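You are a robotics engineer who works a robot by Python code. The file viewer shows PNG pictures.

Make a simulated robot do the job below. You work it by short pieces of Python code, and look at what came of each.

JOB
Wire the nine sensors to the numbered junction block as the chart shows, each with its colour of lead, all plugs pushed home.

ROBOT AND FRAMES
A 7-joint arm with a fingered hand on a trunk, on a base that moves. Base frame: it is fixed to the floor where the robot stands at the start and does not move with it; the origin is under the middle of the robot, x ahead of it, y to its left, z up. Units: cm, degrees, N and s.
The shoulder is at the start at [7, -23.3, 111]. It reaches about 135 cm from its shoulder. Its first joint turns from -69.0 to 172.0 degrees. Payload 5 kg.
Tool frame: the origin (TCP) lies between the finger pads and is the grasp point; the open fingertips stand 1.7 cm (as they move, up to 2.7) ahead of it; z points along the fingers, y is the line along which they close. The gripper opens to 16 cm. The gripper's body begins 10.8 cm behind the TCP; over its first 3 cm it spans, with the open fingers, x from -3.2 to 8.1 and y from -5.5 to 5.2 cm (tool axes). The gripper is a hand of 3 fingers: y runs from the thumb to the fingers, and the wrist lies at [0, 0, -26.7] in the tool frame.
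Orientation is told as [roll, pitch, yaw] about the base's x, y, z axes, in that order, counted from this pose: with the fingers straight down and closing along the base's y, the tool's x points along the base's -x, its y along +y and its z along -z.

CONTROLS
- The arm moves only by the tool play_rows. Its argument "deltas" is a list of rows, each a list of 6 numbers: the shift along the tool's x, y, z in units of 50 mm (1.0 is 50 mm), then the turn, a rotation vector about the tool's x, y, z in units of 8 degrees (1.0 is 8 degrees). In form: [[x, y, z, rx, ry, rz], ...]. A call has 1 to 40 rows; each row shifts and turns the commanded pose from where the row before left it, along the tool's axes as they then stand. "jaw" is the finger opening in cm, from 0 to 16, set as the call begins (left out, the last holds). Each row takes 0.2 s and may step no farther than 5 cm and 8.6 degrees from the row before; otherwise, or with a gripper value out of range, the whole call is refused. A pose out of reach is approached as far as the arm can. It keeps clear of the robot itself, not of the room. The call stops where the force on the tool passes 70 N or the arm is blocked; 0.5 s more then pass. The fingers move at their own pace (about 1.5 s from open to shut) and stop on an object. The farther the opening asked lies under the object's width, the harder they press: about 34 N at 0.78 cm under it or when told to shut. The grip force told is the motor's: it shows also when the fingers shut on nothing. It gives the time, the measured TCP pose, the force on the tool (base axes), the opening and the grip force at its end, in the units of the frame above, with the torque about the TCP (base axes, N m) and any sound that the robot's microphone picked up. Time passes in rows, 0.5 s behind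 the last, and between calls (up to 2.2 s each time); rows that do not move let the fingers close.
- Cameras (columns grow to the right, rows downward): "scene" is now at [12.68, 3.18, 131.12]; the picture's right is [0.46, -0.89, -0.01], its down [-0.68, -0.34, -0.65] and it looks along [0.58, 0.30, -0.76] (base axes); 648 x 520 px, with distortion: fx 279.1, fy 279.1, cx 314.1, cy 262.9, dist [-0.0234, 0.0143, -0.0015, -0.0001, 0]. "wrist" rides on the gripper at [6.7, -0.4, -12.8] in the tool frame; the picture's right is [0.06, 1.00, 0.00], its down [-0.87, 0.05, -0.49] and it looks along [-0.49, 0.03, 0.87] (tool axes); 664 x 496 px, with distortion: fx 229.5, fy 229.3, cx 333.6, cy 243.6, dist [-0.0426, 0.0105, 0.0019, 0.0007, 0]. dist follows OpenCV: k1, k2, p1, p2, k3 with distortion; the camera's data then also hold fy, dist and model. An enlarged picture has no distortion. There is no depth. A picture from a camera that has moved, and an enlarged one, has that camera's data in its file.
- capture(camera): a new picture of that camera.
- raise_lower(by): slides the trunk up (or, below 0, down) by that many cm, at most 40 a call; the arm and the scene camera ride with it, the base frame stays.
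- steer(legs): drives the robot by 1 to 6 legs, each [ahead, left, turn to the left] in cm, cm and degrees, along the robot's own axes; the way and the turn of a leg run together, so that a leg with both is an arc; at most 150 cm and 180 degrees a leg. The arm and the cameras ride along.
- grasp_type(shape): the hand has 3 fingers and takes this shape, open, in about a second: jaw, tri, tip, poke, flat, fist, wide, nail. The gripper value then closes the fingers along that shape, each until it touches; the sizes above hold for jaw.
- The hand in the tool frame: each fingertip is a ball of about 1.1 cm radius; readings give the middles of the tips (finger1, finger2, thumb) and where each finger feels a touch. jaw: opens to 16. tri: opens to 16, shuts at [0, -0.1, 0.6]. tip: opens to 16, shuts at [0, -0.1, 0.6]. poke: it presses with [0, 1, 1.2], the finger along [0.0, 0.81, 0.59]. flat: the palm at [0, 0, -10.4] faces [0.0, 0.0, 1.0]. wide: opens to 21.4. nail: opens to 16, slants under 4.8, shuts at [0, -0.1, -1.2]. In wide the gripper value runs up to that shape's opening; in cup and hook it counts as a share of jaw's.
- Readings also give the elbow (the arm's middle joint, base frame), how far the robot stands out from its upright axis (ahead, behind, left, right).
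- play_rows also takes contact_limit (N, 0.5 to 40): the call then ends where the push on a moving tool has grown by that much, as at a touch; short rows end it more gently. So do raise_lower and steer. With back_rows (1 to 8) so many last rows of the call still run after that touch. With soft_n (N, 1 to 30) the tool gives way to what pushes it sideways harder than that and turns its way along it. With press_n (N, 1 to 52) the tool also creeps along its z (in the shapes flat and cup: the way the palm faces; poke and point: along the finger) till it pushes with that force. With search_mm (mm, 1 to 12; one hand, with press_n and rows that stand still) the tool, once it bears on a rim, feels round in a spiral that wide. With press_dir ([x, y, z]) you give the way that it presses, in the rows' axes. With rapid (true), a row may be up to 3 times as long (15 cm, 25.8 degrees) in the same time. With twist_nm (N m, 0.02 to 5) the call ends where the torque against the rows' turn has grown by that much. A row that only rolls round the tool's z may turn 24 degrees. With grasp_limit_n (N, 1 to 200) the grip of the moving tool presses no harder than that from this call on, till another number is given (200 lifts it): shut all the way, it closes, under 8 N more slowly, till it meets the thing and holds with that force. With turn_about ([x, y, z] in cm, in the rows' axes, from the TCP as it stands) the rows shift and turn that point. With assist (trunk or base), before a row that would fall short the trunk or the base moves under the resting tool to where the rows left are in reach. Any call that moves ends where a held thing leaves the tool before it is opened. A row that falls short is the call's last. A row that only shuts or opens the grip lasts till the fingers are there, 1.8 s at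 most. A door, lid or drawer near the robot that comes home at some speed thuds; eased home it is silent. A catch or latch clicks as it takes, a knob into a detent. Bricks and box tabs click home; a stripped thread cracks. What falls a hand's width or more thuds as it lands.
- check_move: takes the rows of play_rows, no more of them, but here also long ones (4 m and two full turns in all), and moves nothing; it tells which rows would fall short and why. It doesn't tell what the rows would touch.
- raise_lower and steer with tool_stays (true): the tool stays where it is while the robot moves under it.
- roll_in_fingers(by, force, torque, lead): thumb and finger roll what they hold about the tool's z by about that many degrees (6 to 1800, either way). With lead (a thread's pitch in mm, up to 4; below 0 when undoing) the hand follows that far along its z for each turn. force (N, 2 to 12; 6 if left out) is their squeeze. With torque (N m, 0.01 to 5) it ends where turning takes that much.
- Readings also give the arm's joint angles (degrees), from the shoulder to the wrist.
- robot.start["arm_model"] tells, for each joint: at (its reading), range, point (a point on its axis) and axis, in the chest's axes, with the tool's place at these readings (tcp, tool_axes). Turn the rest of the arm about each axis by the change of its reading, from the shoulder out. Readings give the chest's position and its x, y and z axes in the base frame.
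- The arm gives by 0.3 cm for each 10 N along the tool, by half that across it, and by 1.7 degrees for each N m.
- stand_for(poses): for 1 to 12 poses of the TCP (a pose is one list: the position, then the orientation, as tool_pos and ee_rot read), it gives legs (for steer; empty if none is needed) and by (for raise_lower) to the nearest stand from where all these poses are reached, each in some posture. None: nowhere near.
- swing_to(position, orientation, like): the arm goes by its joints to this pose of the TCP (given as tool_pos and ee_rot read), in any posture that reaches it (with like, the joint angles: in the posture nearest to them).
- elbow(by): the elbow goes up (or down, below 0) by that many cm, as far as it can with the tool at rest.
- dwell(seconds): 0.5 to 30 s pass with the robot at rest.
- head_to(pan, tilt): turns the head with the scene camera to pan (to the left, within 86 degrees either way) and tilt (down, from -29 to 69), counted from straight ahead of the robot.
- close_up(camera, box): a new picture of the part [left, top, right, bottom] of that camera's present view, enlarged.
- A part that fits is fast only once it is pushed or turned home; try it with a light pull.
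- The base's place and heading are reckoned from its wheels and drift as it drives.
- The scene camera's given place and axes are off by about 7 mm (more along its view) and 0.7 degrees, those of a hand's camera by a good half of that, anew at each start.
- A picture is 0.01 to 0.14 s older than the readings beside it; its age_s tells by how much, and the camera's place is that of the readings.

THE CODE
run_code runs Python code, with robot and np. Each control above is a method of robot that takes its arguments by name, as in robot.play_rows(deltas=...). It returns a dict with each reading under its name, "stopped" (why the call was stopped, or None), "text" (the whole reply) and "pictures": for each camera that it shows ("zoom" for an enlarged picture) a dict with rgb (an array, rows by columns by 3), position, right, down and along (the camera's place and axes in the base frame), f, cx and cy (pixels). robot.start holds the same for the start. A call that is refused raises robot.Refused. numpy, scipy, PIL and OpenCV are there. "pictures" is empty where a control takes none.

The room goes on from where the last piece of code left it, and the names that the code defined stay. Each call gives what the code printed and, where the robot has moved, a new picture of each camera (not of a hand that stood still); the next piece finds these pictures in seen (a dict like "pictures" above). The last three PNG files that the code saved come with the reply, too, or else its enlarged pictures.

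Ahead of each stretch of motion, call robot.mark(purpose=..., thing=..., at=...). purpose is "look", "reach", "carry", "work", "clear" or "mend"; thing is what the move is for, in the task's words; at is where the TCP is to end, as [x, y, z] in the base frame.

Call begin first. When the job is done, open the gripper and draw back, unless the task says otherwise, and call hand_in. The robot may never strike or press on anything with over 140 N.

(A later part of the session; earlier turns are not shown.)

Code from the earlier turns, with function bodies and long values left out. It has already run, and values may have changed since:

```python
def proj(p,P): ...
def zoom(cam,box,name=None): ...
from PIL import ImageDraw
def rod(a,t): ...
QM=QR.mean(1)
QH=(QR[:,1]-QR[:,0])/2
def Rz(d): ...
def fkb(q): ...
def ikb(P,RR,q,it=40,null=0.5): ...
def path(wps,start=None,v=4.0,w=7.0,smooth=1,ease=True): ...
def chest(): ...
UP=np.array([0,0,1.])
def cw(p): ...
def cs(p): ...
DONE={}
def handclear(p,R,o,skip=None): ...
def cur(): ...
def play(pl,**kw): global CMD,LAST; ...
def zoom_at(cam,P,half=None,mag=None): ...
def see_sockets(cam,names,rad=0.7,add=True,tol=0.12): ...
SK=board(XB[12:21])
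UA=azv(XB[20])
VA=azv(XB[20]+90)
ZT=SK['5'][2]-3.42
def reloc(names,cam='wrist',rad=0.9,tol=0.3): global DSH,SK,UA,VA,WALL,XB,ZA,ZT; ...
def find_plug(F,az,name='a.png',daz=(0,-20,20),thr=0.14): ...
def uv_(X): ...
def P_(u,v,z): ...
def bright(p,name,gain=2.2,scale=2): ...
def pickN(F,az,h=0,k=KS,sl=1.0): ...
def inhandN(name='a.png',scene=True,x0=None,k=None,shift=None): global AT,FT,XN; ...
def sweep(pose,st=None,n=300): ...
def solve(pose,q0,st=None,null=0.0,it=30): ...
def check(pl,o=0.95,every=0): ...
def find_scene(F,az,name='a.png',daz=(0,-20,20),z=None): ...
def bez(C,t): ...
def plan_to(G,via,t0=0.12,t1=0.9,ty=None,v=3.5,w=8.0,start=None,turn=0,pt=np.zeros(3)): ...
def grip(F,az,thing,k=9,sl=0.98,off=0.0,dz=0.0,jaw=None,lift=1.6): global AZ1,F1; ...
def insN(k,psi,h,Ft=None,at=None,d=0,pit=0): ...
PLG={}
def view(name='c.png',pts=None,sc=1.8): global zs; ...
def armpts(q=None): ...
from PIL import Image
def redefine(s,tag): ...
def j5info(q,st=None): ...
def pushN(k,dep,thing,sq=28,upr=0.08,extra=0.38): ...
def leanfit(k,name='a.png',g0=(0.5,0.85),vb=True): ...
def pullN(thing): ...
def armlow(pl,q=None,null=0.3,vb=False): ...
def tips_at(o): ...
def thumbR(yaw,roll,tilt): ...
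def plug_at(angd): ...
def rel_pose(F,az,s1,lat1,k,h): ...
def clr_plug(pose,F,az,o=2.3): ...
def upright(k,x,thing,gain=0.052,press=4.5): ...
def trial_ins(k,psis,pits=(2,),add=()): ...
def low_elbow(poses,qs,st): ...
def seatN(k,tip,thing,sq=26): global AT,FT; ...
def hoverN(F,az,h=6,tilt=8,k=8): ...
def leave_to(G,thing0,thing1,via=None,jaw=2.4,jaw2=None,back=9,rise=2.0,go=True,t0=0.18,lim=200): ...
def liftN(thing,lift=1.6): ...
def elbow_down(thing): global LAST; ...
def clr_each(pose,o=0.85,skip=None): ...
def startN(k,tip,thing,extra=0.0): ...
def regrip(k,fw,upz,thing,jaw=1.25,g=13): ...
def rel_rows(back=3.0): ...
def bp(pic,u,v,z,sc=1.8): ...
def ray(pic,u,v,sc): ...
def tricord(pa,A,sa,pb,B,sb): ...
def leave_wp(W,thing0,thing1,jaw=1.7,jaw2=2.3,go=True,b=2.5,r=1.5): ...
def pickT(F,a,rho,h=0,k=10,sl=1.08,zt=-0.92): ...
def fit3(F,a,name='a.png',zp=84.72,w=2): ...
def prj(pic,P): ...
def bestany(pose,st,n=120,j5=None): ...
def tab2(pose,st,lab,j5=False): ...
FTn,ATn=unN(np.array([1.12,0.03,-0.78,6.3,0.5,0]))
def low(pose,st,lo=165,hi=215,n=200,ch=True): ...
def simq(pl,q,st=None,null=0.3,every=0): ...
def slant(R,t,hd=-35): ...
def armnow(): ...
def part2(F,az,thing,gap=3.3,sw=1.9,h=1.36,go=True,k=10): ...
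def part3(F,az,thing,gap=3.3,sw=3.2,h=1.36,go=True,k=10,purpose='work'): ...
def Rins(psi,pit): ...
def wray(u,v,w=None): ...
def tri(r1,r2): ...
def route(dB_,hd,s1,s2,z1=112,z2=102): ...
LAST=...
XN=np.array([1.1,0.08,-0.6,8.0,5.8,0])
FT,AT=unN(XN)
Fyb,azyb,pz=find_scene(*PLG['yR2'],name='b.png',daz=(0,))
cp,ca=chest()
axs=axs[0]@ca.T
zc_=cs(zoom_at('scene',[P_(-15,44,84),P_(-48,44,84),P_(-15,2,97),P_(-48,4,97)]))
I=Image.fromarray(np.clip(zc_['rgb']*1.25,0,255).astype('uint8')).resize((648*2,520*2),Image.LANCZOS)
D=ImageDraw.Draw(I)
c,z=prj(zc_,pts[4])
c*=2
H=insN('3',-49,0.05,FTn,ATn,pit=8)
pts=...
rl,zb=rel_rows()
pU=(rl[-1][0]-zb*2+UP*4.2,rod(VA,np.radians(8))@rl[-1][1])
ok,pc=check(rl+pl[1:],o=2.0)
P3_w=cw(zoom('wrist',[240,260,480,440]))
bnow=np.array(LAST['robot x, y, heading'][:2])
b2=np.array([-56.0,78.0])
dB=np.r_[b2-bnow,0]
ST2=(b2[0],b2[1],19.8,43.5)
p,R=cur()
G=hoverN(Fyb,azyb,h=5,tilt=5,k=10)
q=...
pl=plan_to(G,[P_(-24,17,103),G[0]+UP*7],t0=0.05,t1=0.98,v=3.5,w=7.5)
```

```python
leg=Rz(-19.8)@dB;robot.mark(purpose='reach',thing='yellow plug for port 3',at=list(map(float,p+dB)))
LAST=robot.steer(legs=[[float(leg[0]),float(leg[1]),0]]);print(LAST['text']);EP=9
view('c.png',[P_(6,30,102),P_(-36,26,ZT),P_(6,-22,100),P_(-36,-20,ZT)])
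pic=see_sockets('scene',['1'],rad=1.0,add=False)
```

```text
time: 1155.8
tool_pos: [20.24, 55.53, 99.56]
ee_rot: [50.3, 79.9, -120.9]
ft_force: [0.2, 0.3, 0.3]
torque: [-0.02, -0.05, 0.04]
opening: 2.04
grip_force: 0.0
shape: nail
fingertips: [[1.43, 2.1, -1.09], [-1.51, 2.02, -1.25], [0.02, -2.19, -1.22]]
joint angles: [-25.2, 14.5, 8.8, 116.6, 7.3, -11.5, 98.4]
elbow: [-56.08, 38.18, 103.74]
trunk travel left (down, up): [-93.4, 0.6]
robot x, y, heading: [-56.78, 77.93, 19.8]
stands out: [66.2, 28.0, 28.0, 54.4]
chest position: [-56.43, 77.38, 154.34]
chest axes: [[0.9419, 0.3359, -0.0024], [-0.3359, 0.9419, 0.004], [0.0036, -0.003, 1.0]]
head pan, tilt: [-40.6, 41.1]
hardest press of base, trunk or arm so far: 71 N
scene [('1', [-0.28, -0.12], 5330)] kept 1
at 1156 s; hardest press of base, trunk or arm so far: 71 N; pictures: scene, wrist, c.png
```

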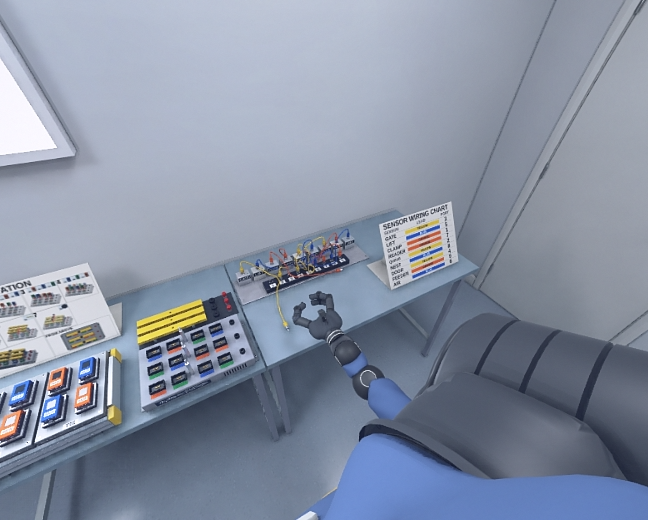

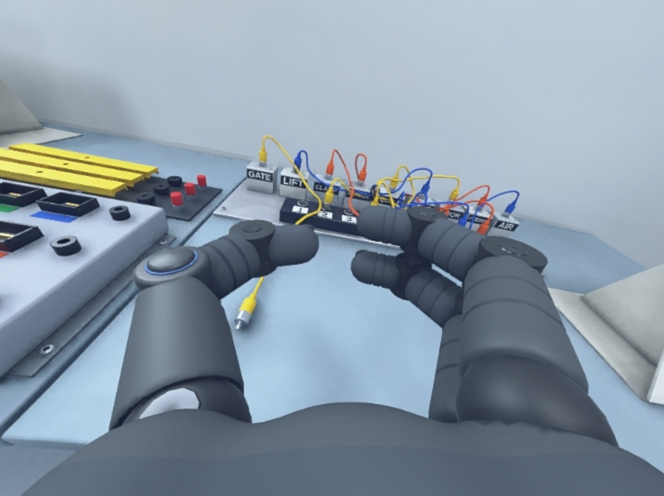

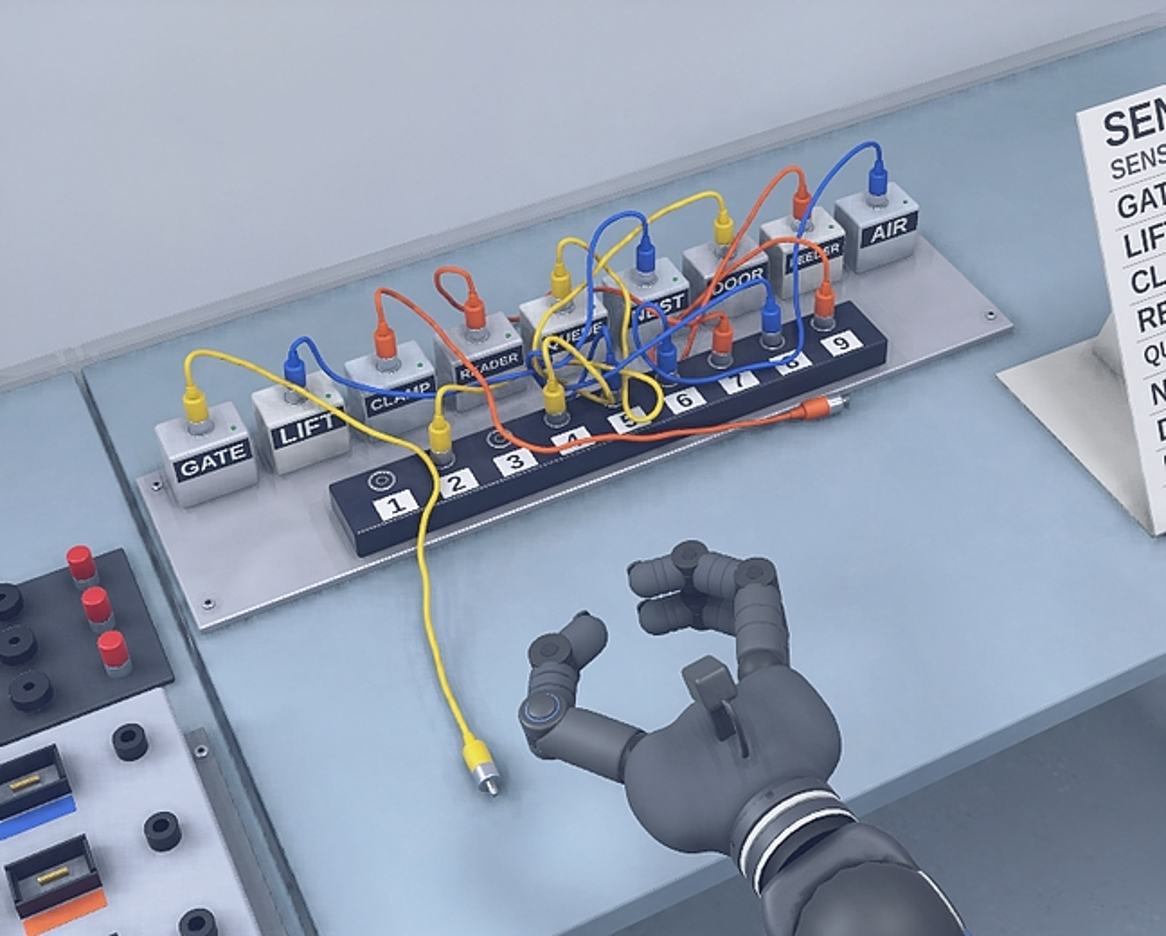

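```python
import inspect
print(EP,DONE)
reloc(['1'],cam='scene',rad=1.0,tol=0.35)
view('c.png')
COL='y'
print(PLG['yR2'])
F,az,pz=find_scene(PLG['yR2'][0] if isinstance(PLG['yR2'],tuple) else PLG['yR2'],184)
```

```text
9 {'READER': 'o', '7': 'o', 'QUEUE': 'y', '2': 'y', '6': 'b', 'FEEDER': 'o', 'AIR': 'b', 'LIFT': 'b', '5': 'b', 'DOOR': 'y', 'NEST': 'b', '8': 'b', '4': 'y', '9': 'o', 'GATE': 'y', 'CLAMP': 'o'}
scene [('1', [-0.28, -0.12], 5316)] kept 1
shift [0.1  0.07 0.01] board [57.62 46.84 90.02  7.   49.38 45.83 87.41  4.5   7.02] wrist [-0.28  0.   -0.3  -0.29  0.27  0.41]
(array([22.02, 63.33, 84.75]), np.float64(-175.35819146352776))
plug [21.69 63.27 84.76] az -175.4 score 0.27 uv [-33.8  20.7]
at 1156 s; hardest press of base, trunk or arm so far: 71 N; pictures: c.png, a.png
```

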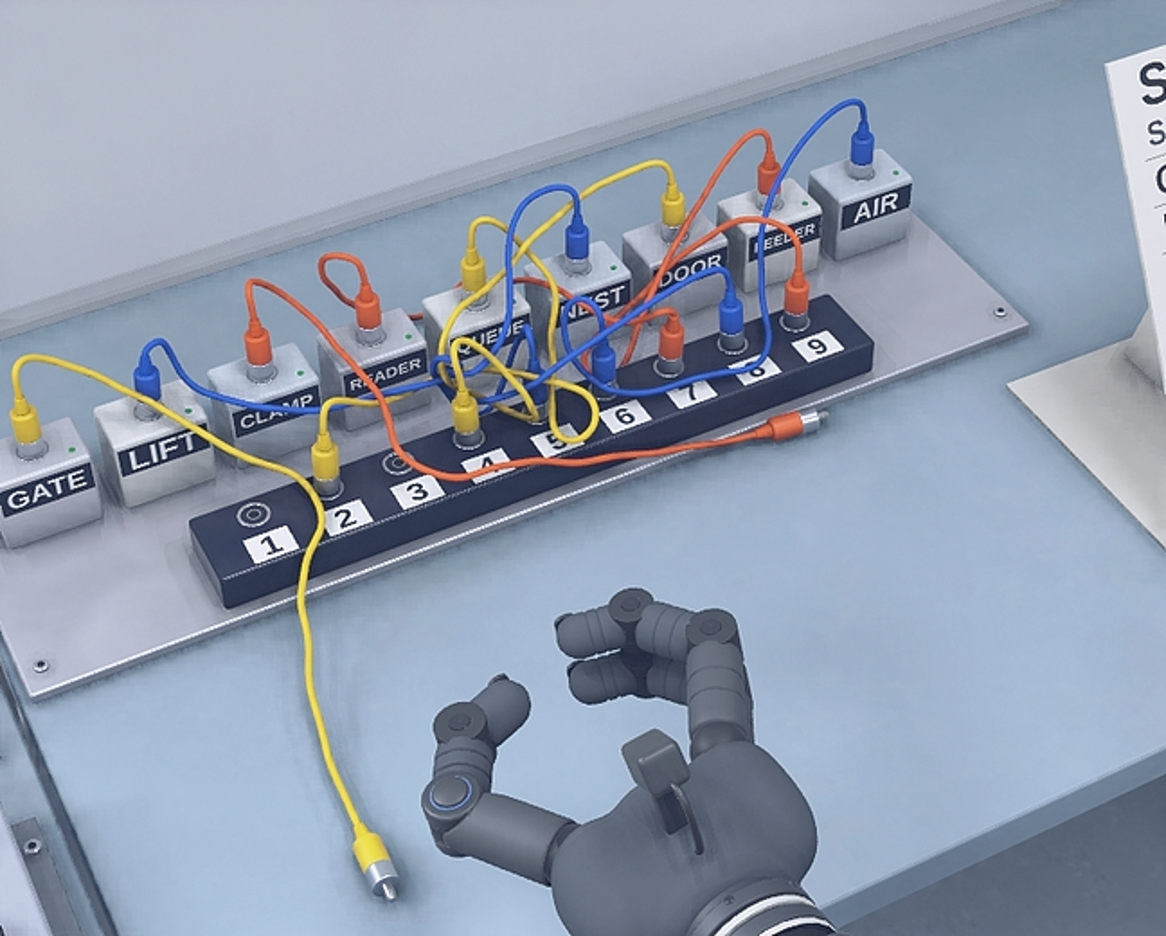

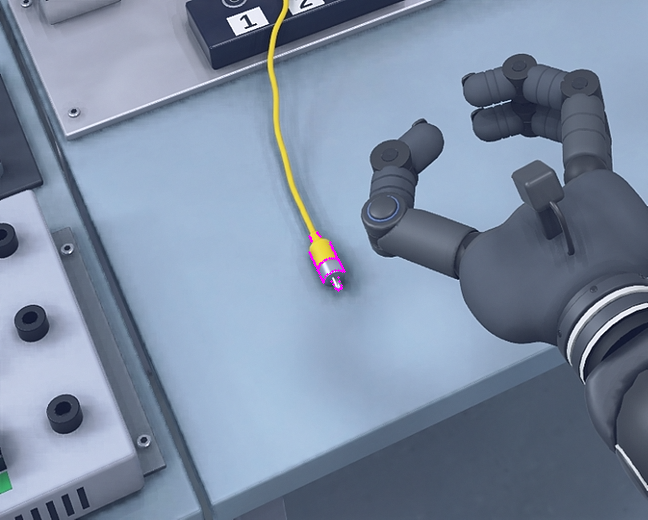

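```python
Fy,azy=F,az%360
G=hoverN(Fy,azy,h=5,tilt=5,k=10)
pl=path([(P_(-33,17,98),Rins(-15,40)),(G[0]+UP*3,G[1]),G],v=3.5,w=7.5)
simq(pl,LAST['joint angles'],every=3);armlow(pl);print(check(pl,2.3))
```

```text
0 [ 20.  55. 100.] [-25.  15.   9. 116.   7. -11.  99.] sw 141 elb [-56.  38. 104.] [86.9, 56.8, 52.2, 45.1] e0.0
   3 [22. 58. 99.] [-19.  11.   7. 120.  13. -37.  94.] sw 156 elb [-52.  43. 101.] [84.7, 60.7, 56.7, 47.9] e0.0
   6 [23. 60. 97.] [ -8.   9.   2. 120.  31. -64.  78.] sw 166 elb [-44.  49.  99.] [78.6, 63.8, 59.0, 50.1] e0.0
   9 [23. 62. 95.] [  0.   9.   4. 115.  27. -88.  73.] sw 167 elb [-36.  51.  99.] [72.7, 60.3, 56.1, 49.8] e0.0
   12 [24. 63. 92.] [   9.    9.    6.  105.   23. -106.   69.] sw 170 elb [-28.  54. 100.] [68.2, 56.5, 52.7, 49.6] e0.0
   14 [24. 64. 89.] [  10.    8.    7.  100.   21. -107.   67.] sw 171 elb [-27.  55. 100.] [68.4, 55.4, 51.6, 49.5] e0.0
margin 7(j6) chart 45.1 err 0.0 q [  10.    8.    7.  100.   21. -107.   67.] sw 171
j5 low 99.0 margin 7(j6) chart 45.1 err 0.0 q [  10.    8.    7.  100.   21. -107.   67.] elbow [-27.  55. 100.]
14 rows {'table': 4.99, 'wall': 41.61, 'sens': 24.96, 'block': 15.52, 'chart': 35.83, 'plugs': 19.42} | every row is in reach
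(True, {'table': 4.99, 'wall': 41.61, 'sens': 24.96, 'block': 15.52, 'chart': 35.83, 'plugs': 19.42})
at 1156 s; hardest press of base, trunk or arm so far: 71 N; pictures: scene, wrist
```

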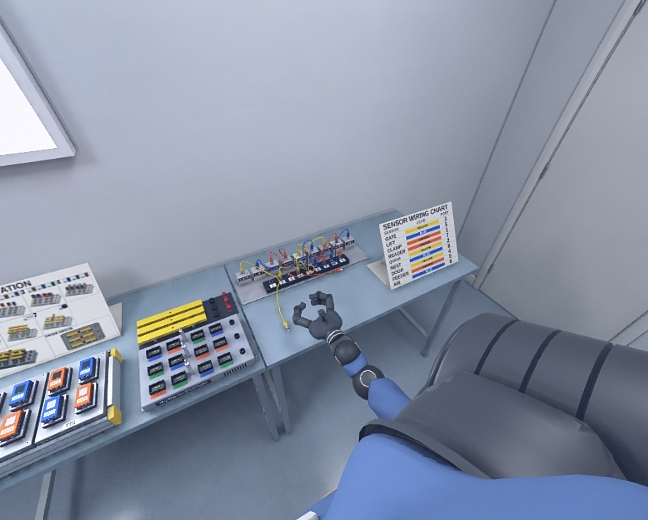

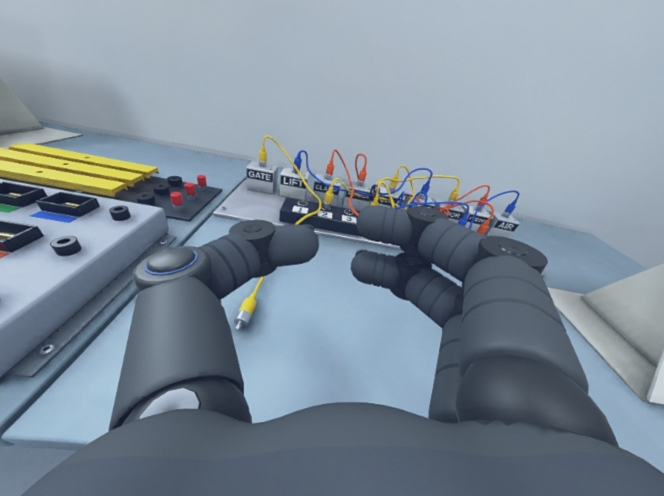

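```python
robot.mark(purpose='reach',thing='yellow plug of the GATE lead',at=list(map(float,G[0])))
play(pl,jaw=2.3,grasp_limit_n=200)
Fy,azy=find_plug(Fy,azy)
```

```text
t 1159.1 stop None pos [23.82 63.64 88.61] err [-0.08  0.08 -0.23] ang 0.3 F [1.3, 1.1, 0.5] open 2.22 grip 0.1 q [9.9, 9.7, 3.7, 100.4, 26.8, -107.7, 64.5] elb [-26.87, 53.43, 100.66]
    torque: [-0.01, 0.01, 0.0] | fingertips: [[1.49, 2.19, -1.06], [-1.49, 2.26, -1.22], [0.02, -2.29, -1.25]] | joints allow a turn about the tool's z of: [130.0, -220.0] | hardest press of base, trunk or arm so far: 71 N
plug [21.78 63.36 84.76] az -175.6 score 0.28 u -33.6
at 1159 s; hardest press of base, trunk or arm so far: 71 N; pictures: scene, wrist, a.png
```

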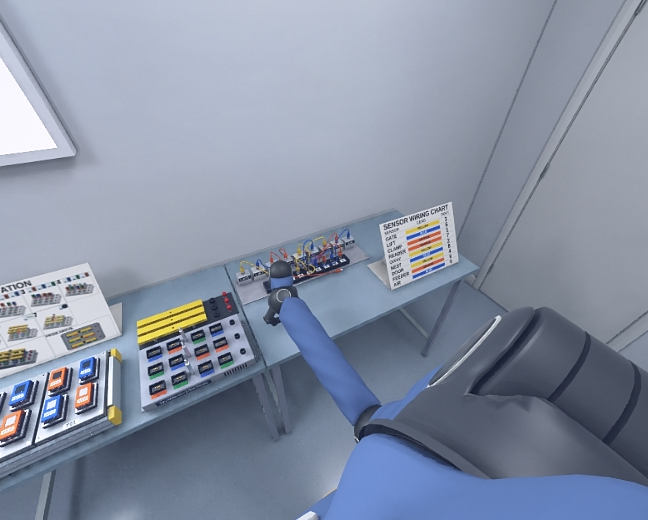

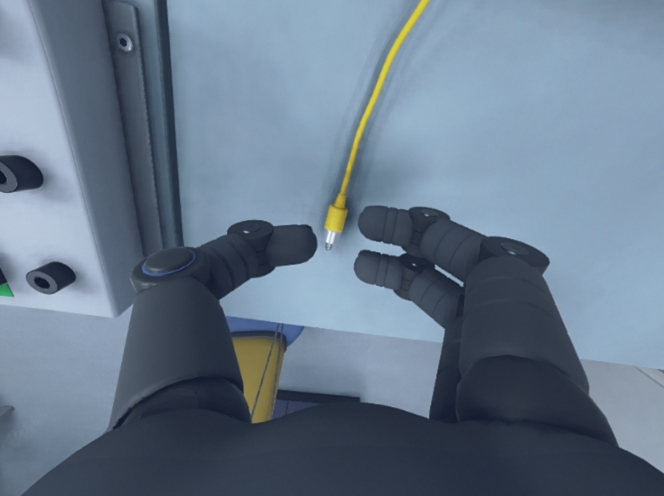

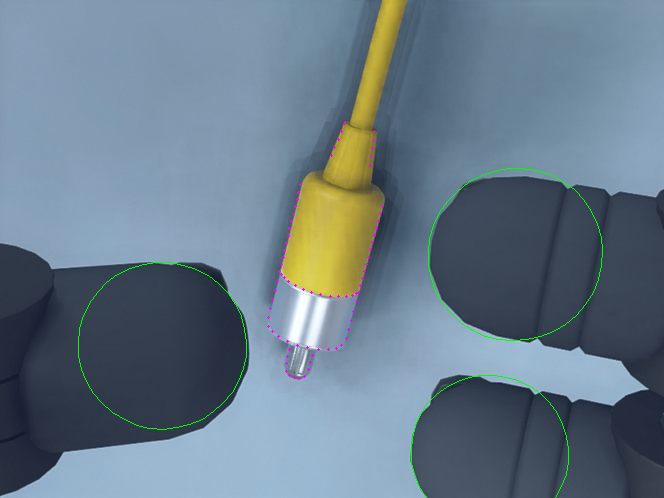

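```python
g=pickN(Fy,azy,h=0.22,k=10,sl=1.1);simq(path([g]),LAST['joint angles'])
ok=grip(Fy,azy,'yellow plug of the GATE lead',k=10,sl=1.1);print(ok)
```

```text
margin 8(j6) chart 49.2 err 0.0 q [  12.    8.    5.   93.   25. -106.   64.] sw 171
lateral [ 1.85  2.44 -2.3 ] s [4.35 1.43 2.12] h [1.41 1.57 1.62] skew 10.1
  F [0.5, 0.2, 1.0] None None
plug [21.74 63.2  84.76] az -175.1 score 0.25 u -33.6
  pressed h [1.07 1.07 1.26] [-0.5, 0.0, 5.7] [True, True, True]
t 1162.8 None h [1.03 1.06 1.15] p [23.95 63.75 83.89] F [0.27, -0.3, 5.97] op 1.08 5.5 tips [[1.49, 1.42, -1.15], [-1.49, 1.51, -1.2], [0.0, -1.69, -1.27]] touch [[1.46, 1.02, -0.5], [-1.51, 1.01, -0.52], [-0.11, -1.17, -0.61]]
plug [21.72 63.52 84.76] az -172.9 score 0.19 u -33.6
lateral [ 1.28  1.74 -1.62] s [3.9  0.95 2.03] h [1.03 1.06 1.15] skew 7.3
  squeezed 0.95 [[1.49, 0.78, -0.83], [-1.54, 0.71, -0.91], [-0.06, -0.69, -1.07]]
t 1164.7 None h [2.4  2.49 2.69] p [23.94 63.6  85.23] F [0.0, -0.1, -0.4] op 0.81 13.7 tips [[1.55, 1.3, -1.18], [-1.42, 1.43, -1.28], [0.02, -1.63, -1.46]] touch [[1.51, 0.57, -0.97], [-1.32, 0.58, -1.02], [-0.1, -0.63, -1.09]]
in hand: s2 1.00 y -0.00 z -0.75 skew 6.4 pitch -0.1 shift [-0.  0.] score 0.34 | tip [-3.26 -0.37 -0.74]
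True
at 1165 s; hardest press of base, trunk or arm so far: 71 N; pictures: scene, wrist, b.png, a.png
```

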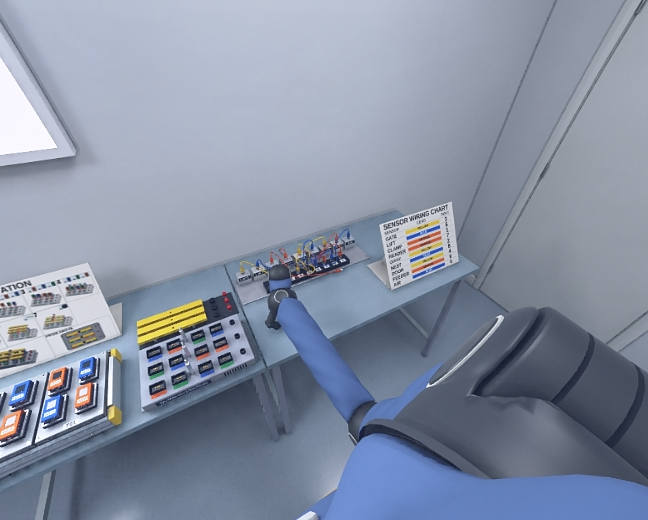

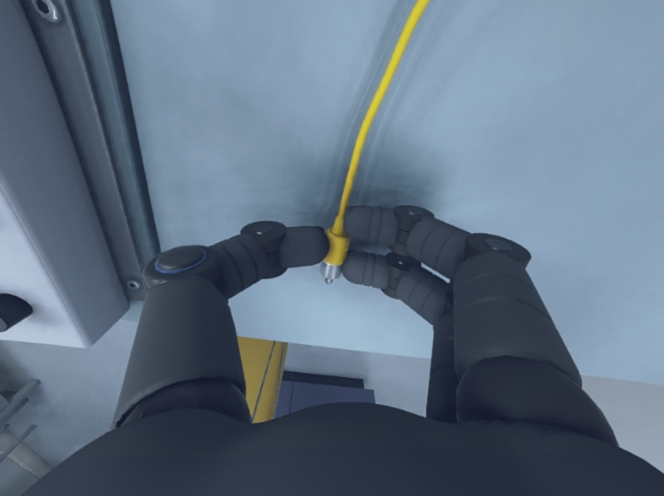

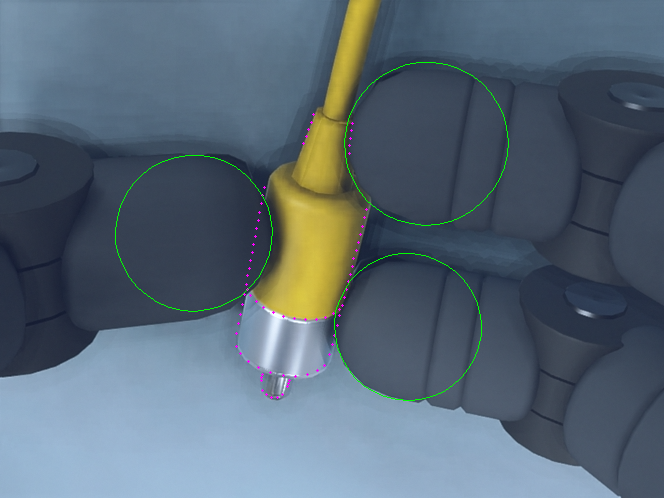

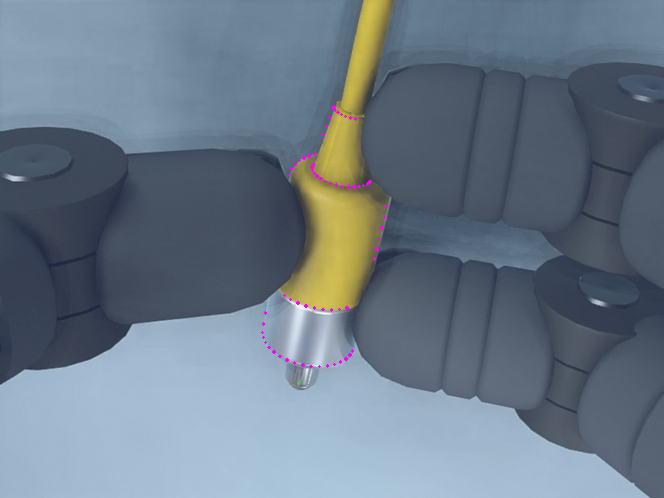

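```python
for psi in (-40,-44,-48,-52,-56):
  for pit in (4,8,11):
    H=insN('3',psi,-0.87,pit=pit)
    print(psi,pit,clr_each(H),handclear(*H,0.85)['block'],handclear(*H,0.85)['sens'])
H=insN('3',-48,7.5,pit=8)
for via in ([cur()[0]+UP*12,],):
  for (t0,t1,ty) in ((0.05,0.9,(0.3,0.95)),(0.05,0.7,(0.4,0.98)),(0.05,0.9,(0.05,0.9))):
    pl=plan_to(H,[cur()[0]+UP*9+UA*3,SK['3']+UP*11-UA*8],t0=t0,t1=t1,ty=ty,pt=FT,v=2.7,w=6)
    q=simq(pl,LAST['joint angles'],every=3);print(j5info(q),uv_(j5info(q)[0]));print(check(pl,0.85))
```

```text
-40 4 {'2': [-0.33, 0.03, 1.46]} -0.73 2.93
-40 8 {'2': [-0.23, 0.05, 1.42], '4': [1.72, 1.27, 1.54]} -0.7 2.77
-40 11 {'2': [-0.14, 0.1, 1.4], '4': [1.5, 1.02, 1.27]} -0.69 2.65
-44 4 {'2': [-0.03, 0.28, 1.64]} -0.73 2.66
-44 8 {'2': [0.08, 0.32, 1.61]} -0.7 2.52
-44 11 {'2': [0.18, 0.37, 1.58], '4': [1.72, 1.27, 1.54]} -0.69 2.4
-48 4 {'2': [0.28, 0.55, 1.83]} -1.19 2.41
-48 8 {'2': [0.39, 0.6, 1.82]} -0.7 2.27
-48 11 {'2': [0.49, 0.65, 1.78], '4': [1.91, 1.49, 1.8]} -0.69 2.17
-52 4 {'2': [0.59, 0.82, 2.05]} -1.52 2.16
-52 8 {'2': [0.7, 0.88, 2.05]} -0.7 2.04
-52 11 {'2': [0.8, 0.93, 2.01]} -0.69 1.94
-56 4 {'2': [0.9, 1.1, 2.27]} -1.52 1.73
-56 8 {'2': [1.01, 1.17, 2.29]} -0.7 1.61
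-56 11 {'2': [1.11, 1.22, 2.25]} -0.69 1.51
   0 [24. 64. 85.] [  12.    9.    5.   94.   26. -108.   64.] sw 170 elb [-25.  55. 101.] [67.3, 54.7, 50.5, 49.2] e0.0
   3 [27. 63. 89.] [  12.   16.   -4.   97.   25. -104.   73.] sw 159 elb [-23.  49. 102.] [62.7, 56.2, 54.0, 50.0] e0.0
   6 [32. 61. 93.] [ 15.  28. -20.  99.  26. -98.  90.] sw 139 elb [-18.  40. 107.] [55.8, 53.4, 57.0, 49.8] e0.0
   9 [36. 59. 96.] [ 23.  40. -41.  97.  32. -94. 111.] sw 118 elb [-12.  33. 114.] [51.2, 49.3, 56.0, 48.6] e0.0
   12 [40. 57. 97.] [ 39.  47. -69.  92.  40. -93. 132.] sw 95 elb [ -4.  31. 124.] [48.6, 46.3, 54.1, 47.2] e0.0
   15 [44. 55. 98.] [  57.   46. -102.   84.   52.  -95.  149.] sw 72 elb [  3.  35. 131.] [47.7, 45.2, 51.9, 46.2] e0.0
   18 [48. 54. 98.] [  62.   38. -117.   70.   65.  -95.  158.] sw 58 elb [  6.  42. 131.] [48.7, 45.4, 50.2, 45.8] e0.0
   19 [49. 54. 97.] [  59.   37. -112.   67.   65.  -92.  156.] sw 62 elb [  5.  42. 129.] [48.7, 45.4, 50.4, 45.9] e0.0
margin 7(j6) chart 45.2 err 0.0 q [  59.   37. -112.   67.   65.  -92.  156.] sw 62
(array([23.3, 64.6, 98. ]), 82, array([ 29.3,  71.3, 100.9]), 20) [-32.   21.8]
19 rows {'table': 1.52, 'wall': 22.02, 'sens': 6.48, 'block': 7.67, 'chart': 35.96, 'plugs': 4.71} | every row is in reach
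(True, {'table': 1.52, 'wall': 22.02, 'sens': 6.48, 'block': 7.67, 'chart': 35.96, 'plugs': 4.71})
   0 [24. 64. 85.] [  12.    9.    5.   94.   26. -108.   64.] sw 170 elb [-25.  55. 101.] [67.3, 54.7, 50.5, 49.2] e0.0
   3 [27. 63. 89.] [  11.   15.   -4.   98.   25. -104.   74.] sw 159 elb [-24.  49. 102.] [63.1, 56.5, 54.4, 50.2] e0.0
   6 [30. 62. 92.] [ 14.  29. -23. 100.  26. -98.  90.] sw 137 elb [-19.  39. 107.] [55.8, 53.8, 58.0, 51.0] e0.0
   9 [34. 60. 95.] [ 27.  43. -51.  99.  27. -95. 112.] sw 110 elb [-10.  31. 117.] [50.4, 48.9, 57.2, 50.7] e0.0
   12 [37. 58. 96.] [ 47.  49. -84.  95.  31. -97. 136.] sw 86 elb [ -1.  31. 128.] [48.1, 46.7, 55.6, 49.8] e0.0
   15 [40. 57. 98.] [  65.   44. -115.   88.   37. -102.  156.] sw 63 elb [  6.  36. 135.] [48.3, 46.7, 53.8, 48.6] e0.0
   18 [45. 55. 98.] [  67.   40. -124.   79.   50. -101.  162.] sw 54 elb [  7.  40. 135.] [49.0, 46.1, 51.0, 46.6] e0.0
   21 [49. 54. 97.] [  59.   38. -113.   67.   64.  -92.  158.] sw 62 elb [  5.  42. 130.] [48.6, 45.3, 50.3, 45.9] e0.0
margin 7(j6) chart 45.3 err 0.0 q [  59.   38. -113.   67.   64.  -92.  158.] sw 62
(array([23.3, 64.5, 98.2]), 82, array([ 29.3,  71.3, 100.9]), 18) [-32.1  21.7]
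21 rows {'table': 1.52, 'wall': 22.02, 'sens': 6.48, 'block': 6.84, 'chart': 36.06, 'plugs': 4.49} | every row is in reach
(True, {'table': 1.52, 'wall': 22.02, 'sens': 6.48, 'block': 6.84, 'chart': 36.06, 'plugs': 4.49})
   0 [24. 64. 85.] [  12.    9.    5.   94.   26. -108.   64.] sw 170 elb [-25.  55. 101.] [67.3, 54.7, 50.5, 49.2] e0.0
   3 [27. 63. 89.] [  12.   15.   -3.   97.   27. -105.   76.] sw 160 elb [-23.  50. 102.] [63.1, 56.1, 53.3, 49.7] e0.0
   6 [31. 61. 92.] [ 14.  26. -17.  99.  30. -99.  95.] sw 143 elb [-20.  41. 106.] [56.9, 54.2, 56.2, 49.5] e0.0
   9 [35. 59. 95.] [ 21.  38. -37.  98.  35. -95. 115.] sw 122 elb [-13.  34. 113.] [51.9, 50.0, 56.3, 48.4] e0.0
   12 [39. 57. 97.] [ 37.  47. -66.  93.  42. -93. 135.] sw 98 elb [ -5.  31. 123.] [48.8, 46.6, 54.4, 47.1] e0.0
   15 [43. 55. 98.] [  56.   46. -100.   84.   54.  -94.  152.] sw 73 elb [  3.  34. 131.] [47.7, 45.2, 52.0, 46.0] e0.0
   18 [48. 54. 98.] [  62.   38. -117.   70.   65.  -95.  159.] sw 58 elb [  6.  42. 131.] [48.6, 45.4, 50.1, 45.8] e0.0
   19 [49. 54. 97.] [  59.   38. -112.   67.   65.  -92.  156.] sw 62 elb [  5.  42. 129.] [48.6, 45.4, 50.4, 45.9] e0.0
margin 7(j6) chart 45.2 err 0.0 q [  59.   38. -112.   67.   65.  -92.  156.] sw 62
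(array([23.3, 64.6, 98. ]), 82, array([ 29.3,  71.3, 100.9]), 19) [-32.   21.8]
19 rows {'table': 1.52, 'wall': 22.02, 'sens': 6.48, 'block': 7.67, 'chart': 35.75, 'plugs': 4.71} | every row is in reach
(True, {'table': 1.52, 'wall': 22.02, 'sens': 6.48, 'block': 7.67, 'chart': 35.75, 'plugs': 4.71})
at 1165 s; hardest press of base, trunk or arm so far: 71 N; pictures: scene, wrist
```

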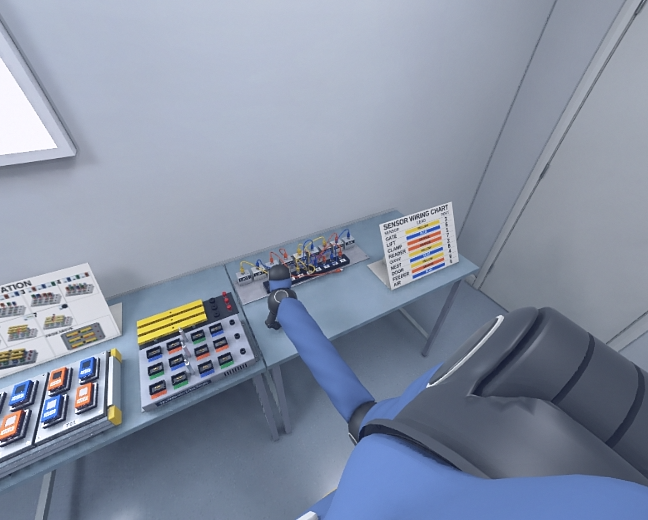

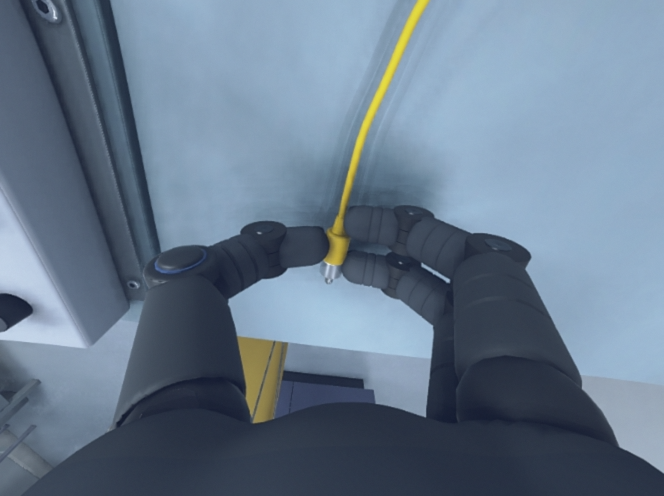

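```python
def swv(q,st=None):
    if st is None: cp,ca=chest()
    else: ca=Rz(st[2]);cp=np.array([st[0],st[1],110.9+st[3]])+ca@[0.8,-0.8,0]
    p_,R_,pts,axs=fkb(np.array(q,float)[None]);pts=pts[0]@ca.T+cp
    w=pts[4]-pts[1];w/=np.linalg.norm(w);r=np.cross(w,UP);r/=np.linalg.norm(r);u=np.cross(r,w);e_=pts[3]-pts[1];return np.degrees(np.arctan2(e_@r,e_@u))%360,pts
def family(H,st=None,n=150,seed=0):
    rng=np.random.default_rng(seed);out=[]
    if st is None: cp,ca=chest()
    else: ca=Rz(st[2]);cp=np.array([st[0],st[1],110.9+st[3]])+ca@[0.8,-0.8,0]
    Q0=QM+QH*rng.uniform(-0.9,0.9,(n,7))
    Q,e,pts=ikb(np.repeat((ca.T@(H[0]-cp))[None],n,0),np.repeat((ca.T@H[1])[None],n,0),Q0,it=60,null=0.0)
    for q,e_ in zip(Q,e):
        if e_<0.1: s,P=swv(q,st);out.append((s,q,P))
    return sorted(out,key=lambda o:o[0])
Hs=insN('3',-50,-0.87,pit=9)
fam=family(Hs,n=300)
last={}
for s,q,P in fam:
    key=(int(s//12),q[5]>0)
    if key in last: continue
    last[key]=1
    print('sw %3d'%s,q.round(0),'m %.0f'%(QH-np.abs(q-QM)).min(),'j5',np.round(uv_(P[4]),1),'%.1f'%P[4,2],'j6',np.round(uv_(P[5]),1),'%.1f'%P[5,2],'elb',P[3].round(0),j5info(q)[1])
print(QM-QH,QM+QH)
```

```text
sw  33 [  71.   15. -147.   48.  -75.  -51.  -52.] m 0 j5 [-23.9  35.4] 99.0 j6 [-24.6  28.2] 93.0 elb [ 10.  64. 133.] 71
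sw  38 [  70.   16. -142.   48.  -75.  -55.  -54.] m 5 j5 [-23.4  35. ] 99.4 j6 [-24.6  28.2] 93.0 elb [ 10.  63. 133.] 73
sw  50 [  68.   21. -129.   49.  -74.  -66.  -63.] m 10 j5 [-22.6  33.3] 100.6 j6 [-24.6  28.2] 93.0 elb [  9.  58. 132.] 79
sw  62 [  65.   26. -116.   51.  -69.  -77.  -74.] m 15 j5 [-22.4  31.1] 101.7 j6 [-24.6  28.2] 93.0 elb [  9.  54. 131.] 87
sw  72 [  49.   33. -100.   55.   56.  -84.  162.] m 10 j5 [-32.4  23.3] 91.3 j6 [-24.6  28.2] 93.0 elb [  2.  45. 122.] 80
sw  84 [ 43.  29. -87.  50.  70. -74. 143.] m 14 j5 [-32.6  25.7] 88.8 j6 [-24.6  28.2] 93.0 elb [ -1.  47. 117.] 73
sw  96 [ 39.  27. -75.  49.  74. -66. 134.] m 10 j5 [-32.6  27.6] 88.2 j6 [-24.6  28.2] 93.0 elb [ -3.  49. 115.] 66
sw 108 [ 35.  24. -64.  48.  75. -57. 127.] m 9 j5 [-32.6  29.4] 88.2 j6 [-24.6  28.2] 93.0 elb [ -6.  50. 113.] 58
sw 123 [ 32.  20. -49.  49.  75. -45. 120.] m 9 j5 [-32.3  31.4] 88.7 j6 [-24.6  28.2] 93.0 elb [ -8.  53. 110.] 48
sw 132 [ 30.  18. -41.  49.  74. -39. 116.] m 10 j5 [-32.1  32.4] 89.2 j6 [-24.6  28.2] 93.0 elb [-10.  54. 109.] 41
sw 147 [ 27.  13. -27.  50.  71. -27. 109.] m 13 j5 [-31.7  33.9] 90.5 j6 [-24.6  28.2] 93.0 elb [-12.  57. 107.] 30
sw 156 [ 26.  10. -19.  51.  68. -20. 105.] m 16 j5 [-31.4  34.5] 91.3 j6 [-24.6  28.2] 93.0 elb [-13.  59. 106.] 23
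sw 169 [ 25.   5.  -7.  53.  63. -11.  98.] m 21 j5 [-30.9  35.1] 92.7 j6 [-24.6  28.2] 93.0 elb [-15.  63. 105.] 15
sw 180 [25.  1.  3. 55. 59. -3. 92.] m 24 j5 [-30.6  35.4] 93.9 j6 [-24.6  28.2] 93.0 elb [-16.  66. 105.] 10
sw 187 [25. -2. 10. 56. 55.  1. 88.] m 21 j5 [-30.5  35.3] 94.6 j6 [-24.6  28.2] 93.0 elb [-17.  69. 105.] 11
sw 194 [26. -5. 16. 57. 51.  5. 84.] m 18 j5 [-30.4  35.2] 95.2 j6 [-24.6  28.2] 93.0 elb [-17.  71. 106.] 14
sw 204 [27. -9. 25. 59. 45. 10. 77.] m 14 j5 [-30.4  34.9] 96.1 j6 [-24.6  28.2] 93.0 elb [-18.  74. 106.] 20
sw 216 [ 29. -13.  37.  60.  36.  16.  68.] m 10 j5 [-30.6  34.4] 96.8 j6 [-24.6  28.2] 93.0 elb [-18.  78. 108.] 29
sw 229 [ 33. -18.  51.  62.  24.  20.  57.] m 5 j5 [-31.   33.6] 97.2 j6 [-24.6  28.2] 93.0 elb [-17.  83. 110.] 39
sw 243 [ 38. -21.  65.  63.  11.  23.  46.] m 2 j5 [-31.5  33. ] 97.2 j6 [-24.6  28.2] 93.0 elb [-16.  86. 113.] 49
sw 252 [ 42. -23.  74.  64.   2.  23.  38.] m 0 j5 [-31.8  32.7] 96.9 j6 [-24.6  28.2] 93.0 elb [-14.  88. 116.] 55
sw 276 [ 53. -23. 100.  63. -20.  21.  18.] m 0 j5 [-32.4  32.7] 95.7 j6 [-24.6  28.2] 93.0 elb [ -9.  90. 122.] 71
sw 288 [ 58. -21. 113.  61. -31.  18.   8.] m 2 j5 [-32.3  33.1] 95.1 j6 [-24.6  28.2] 93.0 elb [ -6.  89. 125.] 79
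sw 301 [ 63. -18. 126.  60. -40.  13.  -1.] m 5 j5 [-32.   33.8] 94.6 j6 [-24.6  28.2] 93.0 elb [ -3.  88. 127.] 87
sw 312 [ 66. -15. 137.  58. -48.   8.  -8.] m 8 j5 [-31.5  34.4] 94.4 j6 [-24.6  28.2] 93.0 elb [ -0.  86. 129.] 87
[ -66.  -23. -147.    2.  -84. -115. -172.] [170. 147. 147. 144.  84. 115. 172.]
at 1165 s; hardest press of base, trunk or arm so far: 71 N; pictures: none, as the robot has not moved
```

```python
H=insN('3',-50,7.5,pit=9)
def wpF(Fw,R): return (Fw-R@FT,R)
p,R=cur();F0=p+R@FT
for psi1,psi2 in ((0,-10),(-10,-20),(5,-5),(10,0)):
    W=[(p+UP*3,R),wpF(P_(-31,19,92),Rins(psi1,60)),wpF(P_(-26,16,95),Rins((psi1+psi2)/2,30)),wpF(P_(-18,13,96),Rins(psi2,9)),H]
    pl=path(W,v=2.7,w=6.5)
    print(psi1,psi2,len(pl));q=simq(pl,LAST['joint angles'],every=4 if psi1==0 else 0)
    pl2=path([insN('3',-50,-0.87,pit=9)],start=pl[-1],v=0.7)
    q=simq(pl2,q);print(j5info(q))
```

```text
0 -10 22
   0 [24. 64. 85.] [  12.    9.    5.   94.   26. -108.   64.] sw 170 elb [-25.  55. 101.] [67.3, 54.7, 50.5, 49.2] e0.0
   4 [25. 63. 90.] [  8.   6.   9. 104.  26. -98.  62.] sw 174 elb [-30.  56. 100.] [71.1, 56.6, 51.7, 48.7] e0.0
   8 [29. 61. 94.] [  8. -15.  30. 112.  10. -71.  52.] sw 203 elb [-37.  74. 101.] [87.7, 59.1, 52.5, 47.3] e0.0
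   12 [34. 59. 97.] [  1.  -9.  28. 108.  -6. -39.  76.] sw 193 elb [-41.  67.  99.] [85.8, 55.3, 50.9, 44.9] e0.0
   16 [42. 56. 98.] [  6.  -6.  20.  94.  16. -15.  74.] sw 190 elb [-35.  66.  99.] [80.8, 56.3, 50.9, 43.9] e0.0
   20 [48. 54. 97.] [21. -7. 16. 74. 47. -3. 73.] sw 194 elb [-22.  71. 104.] [76.6, 63.2, 56.0, 45.8] e0.0
   21 [49. 54. 97.] [25. -6. 16. 69. 51. -1. 75.] sw 195 elb [-19.  72. 105.] [75.8, 64.1, 56.8, 46.1] e0.0
margin 6(j2) chart 43.6 err 0.0 q [25. -6. 16. 69. 51. -1. 75.] sw 195
margin 17(j2) chart 46.1 err 0.0 q [25. -1.  9. 56. 56.  0. 89.] sw 186
(array([23.2, 78.2, 94.5]), 11, array([29.9, 71.9, 93. ]), 85)
-10 -20 21
margin 6(j6) chart 45.0 err 0.0 q [24. -1.  7. 68. 57. -7. 80.] sw 185
margin 22(j2) chart 46.1 err 0.0 q [25. -0.  6. 55. 57. -2. 91.] sw 183
(array([23.1, 78.2, 94.2]), 10, array([29.9, 71.9, 93. ]), 83)
5 -5 23
margin 0(j2) chart 42.8 err 1.1 q [25. -8. 19. 70. 49.  1. 73.] sw 198
margin 16(j2) chart 46.1 err 0.0 q [25. -2.  9. 56. 55.  1. 88.] sw 187
(array([23.2, 78.2, 94.6]), 11, array([29.9, 71.9, 93. ]), 86)
10 0 24
margin 0(j2) chart 41.9 err 9.9 q [ 26. -10.  23.  70.  46.   3.  70.] sw 202
margin 14(j2) chart 46.1 err 0.0 q [25. -2. 11. 56. 54.  2. 87.] sw 188
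(array([23.2, 78.2, 94.7]), 11, array([29.9, 71.9, 93. ]), 86)
at 1165 s; hardest press of base, trunk or arm so far: 71 N; pictures: none, as the robot has not moved
```

```python
psi1,psi2=-4,-14
W=[(p+UP*3,R),wpF(P_(-31,19,92),Rins(psi1,60)),wpF(P_(-26,16,95),Rins((psi1+psi2)/2,30)),wpF(P_(-18,13,96),Rins(psi2,9)),H]
pl=path(W,v=2.7,w=6.2);q=simq(pl,LAST['joint angles']);ok,pc=check(pl,0.85)
if ok:
    robot.mark(purpose='carry',thing='yellow plug of the GATE lead to port 3',at=list(map(float,H[0])))
    play(pl,contact_limit=7);print(j5info(LAST['joint angles']),swv(LAST['joint angles'])[0])
    inhandN(x0=list(XN[:5]));view('c.png',[P_(3,32,95),P_(-28,34,ZT),P_(3,-5,95),P_(-22,0,ZT)])
```

```text
margin 6(j6) chart 44.1 err 0.0 q [24. -4. 12. 69. 54. -3. 77.] sw 191
22 rows {'table': 1.52, 'wall': 21.87, 'sens': 6.42, 'block': 7.67, 'chart': 35.54, 'plugs': 4.46} | every row is in reach
t 1179.2 stop None pos [49.1  53.94 97.02] err [-0.09  0.03 -0.08] ang 0.3 F [-0.1, -0.2, 0.1] open 0.8 grip 14.1 q [25.1, -9.2, 20.3, 71.2, 48.2, 1.4, 70.8] elb [-19.93, 74.34, 105.61]
    torque: [-0.01, -0.02, 0.04] | fingertips: [[1.55, 1.3, -1.18], [-1.42, 1.43, -1.28], [0.02, -1.63, -1.46]] | touch: [[1.48, 0.51, -0.98], [-1.42, 0.6, -1.02], [-0.06, -0.72, -1.02]] | joints allow a turn about the tool's z of: [20.0, -280.0] | hardest press of base, trunk or arm so far: 71 N
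(array([ 22.7,  78.4, 103.5]), 16, array([ 29.5,  72.1, 101.8]), 77) 200.49466861456315
in hand: s2 0.92 y 0.00 z -0.78 skew 6.1 pitch 1.7 shift [0.1  0.01] score 0.49 | tip [-3.2  -0.34 -0.88]
at 1179 s; hardest press of base, trunk or arm so far: 71 N; pictures: scene, wrist, a.png, c.png
```

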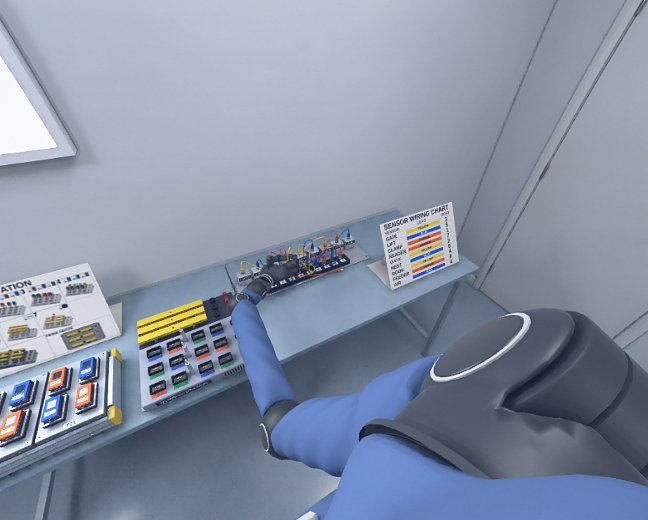

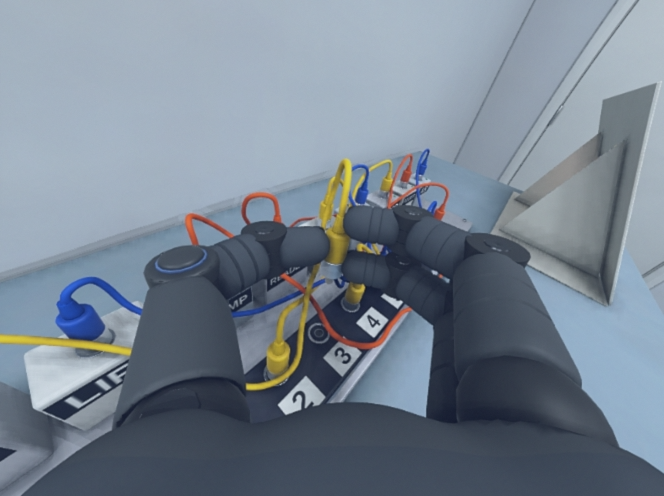

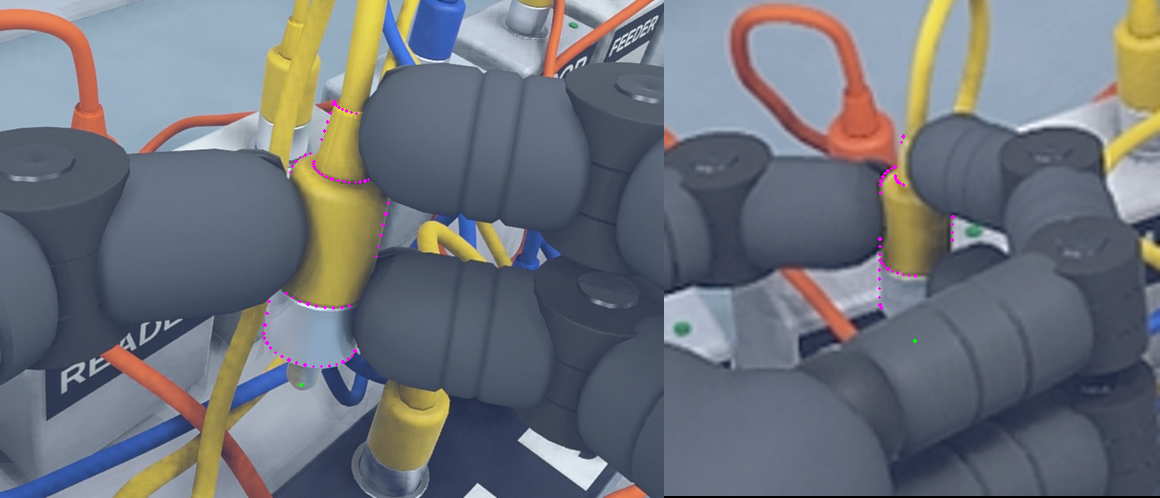

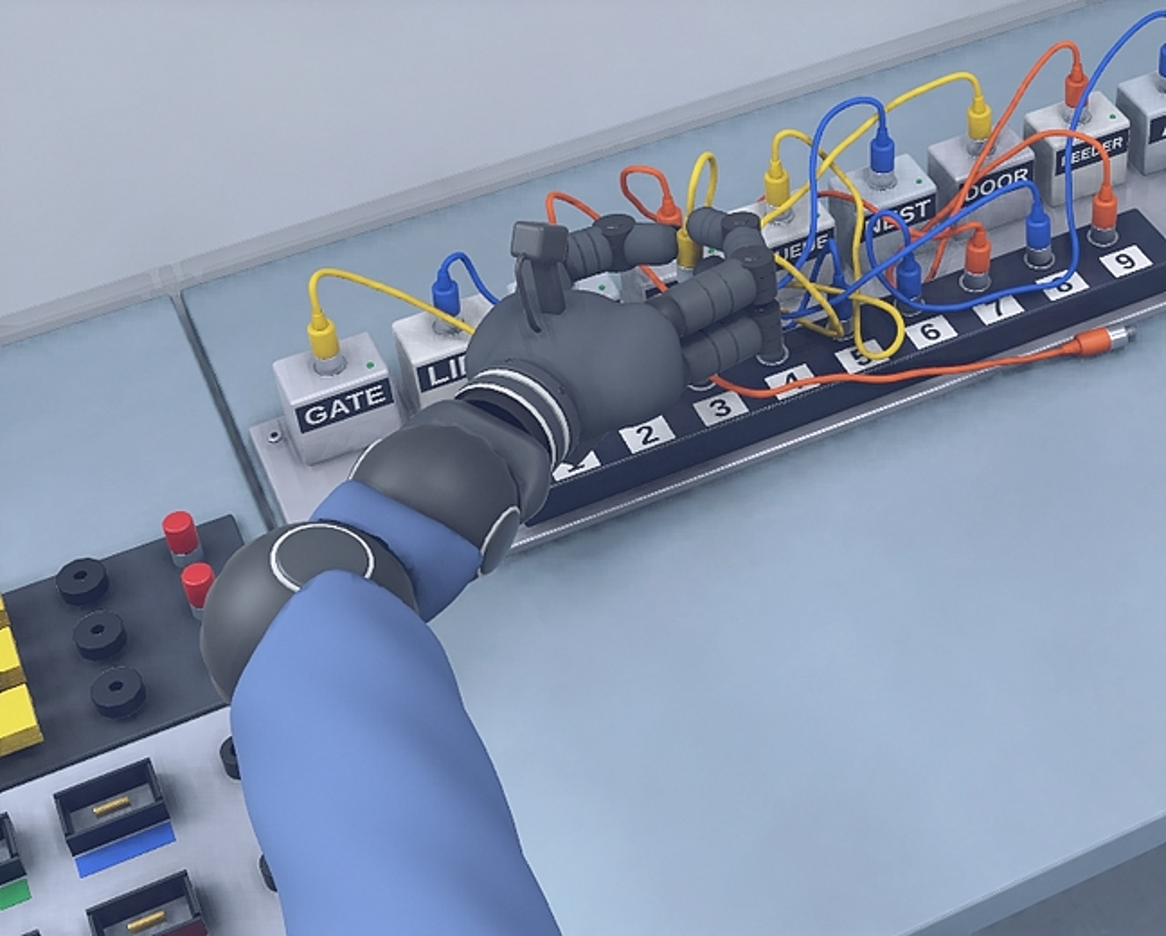

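```python
P3b=cw(zoom('wrist',[225,255,415,400]));bright(P3b,'b.png',1.3,1.7)
reloc(['3'],cam='wrist',rad=0.9,tol=0.3)
print(proj(P3b,[SK['3'],SK['2'],SK['4']])*1.7)
```

```text
wrist [('3', [-0.29, -0.08], 13640)] kept 1
shift [-0.14 -0.03 -0.01] board [57.48 46.81 90.01  7.   49.23 45.8  87.4   4.5   7.07] wrist [-0.3  -0.   -0.28 -0.28  0.26  0.4 ]
[[552.44 440.15]
 [309.11 666.42]
 [732.39 272.82]]
at 1179 s; hardest press of base, trunk or arm so far: 71 N; pictures: b.png
```

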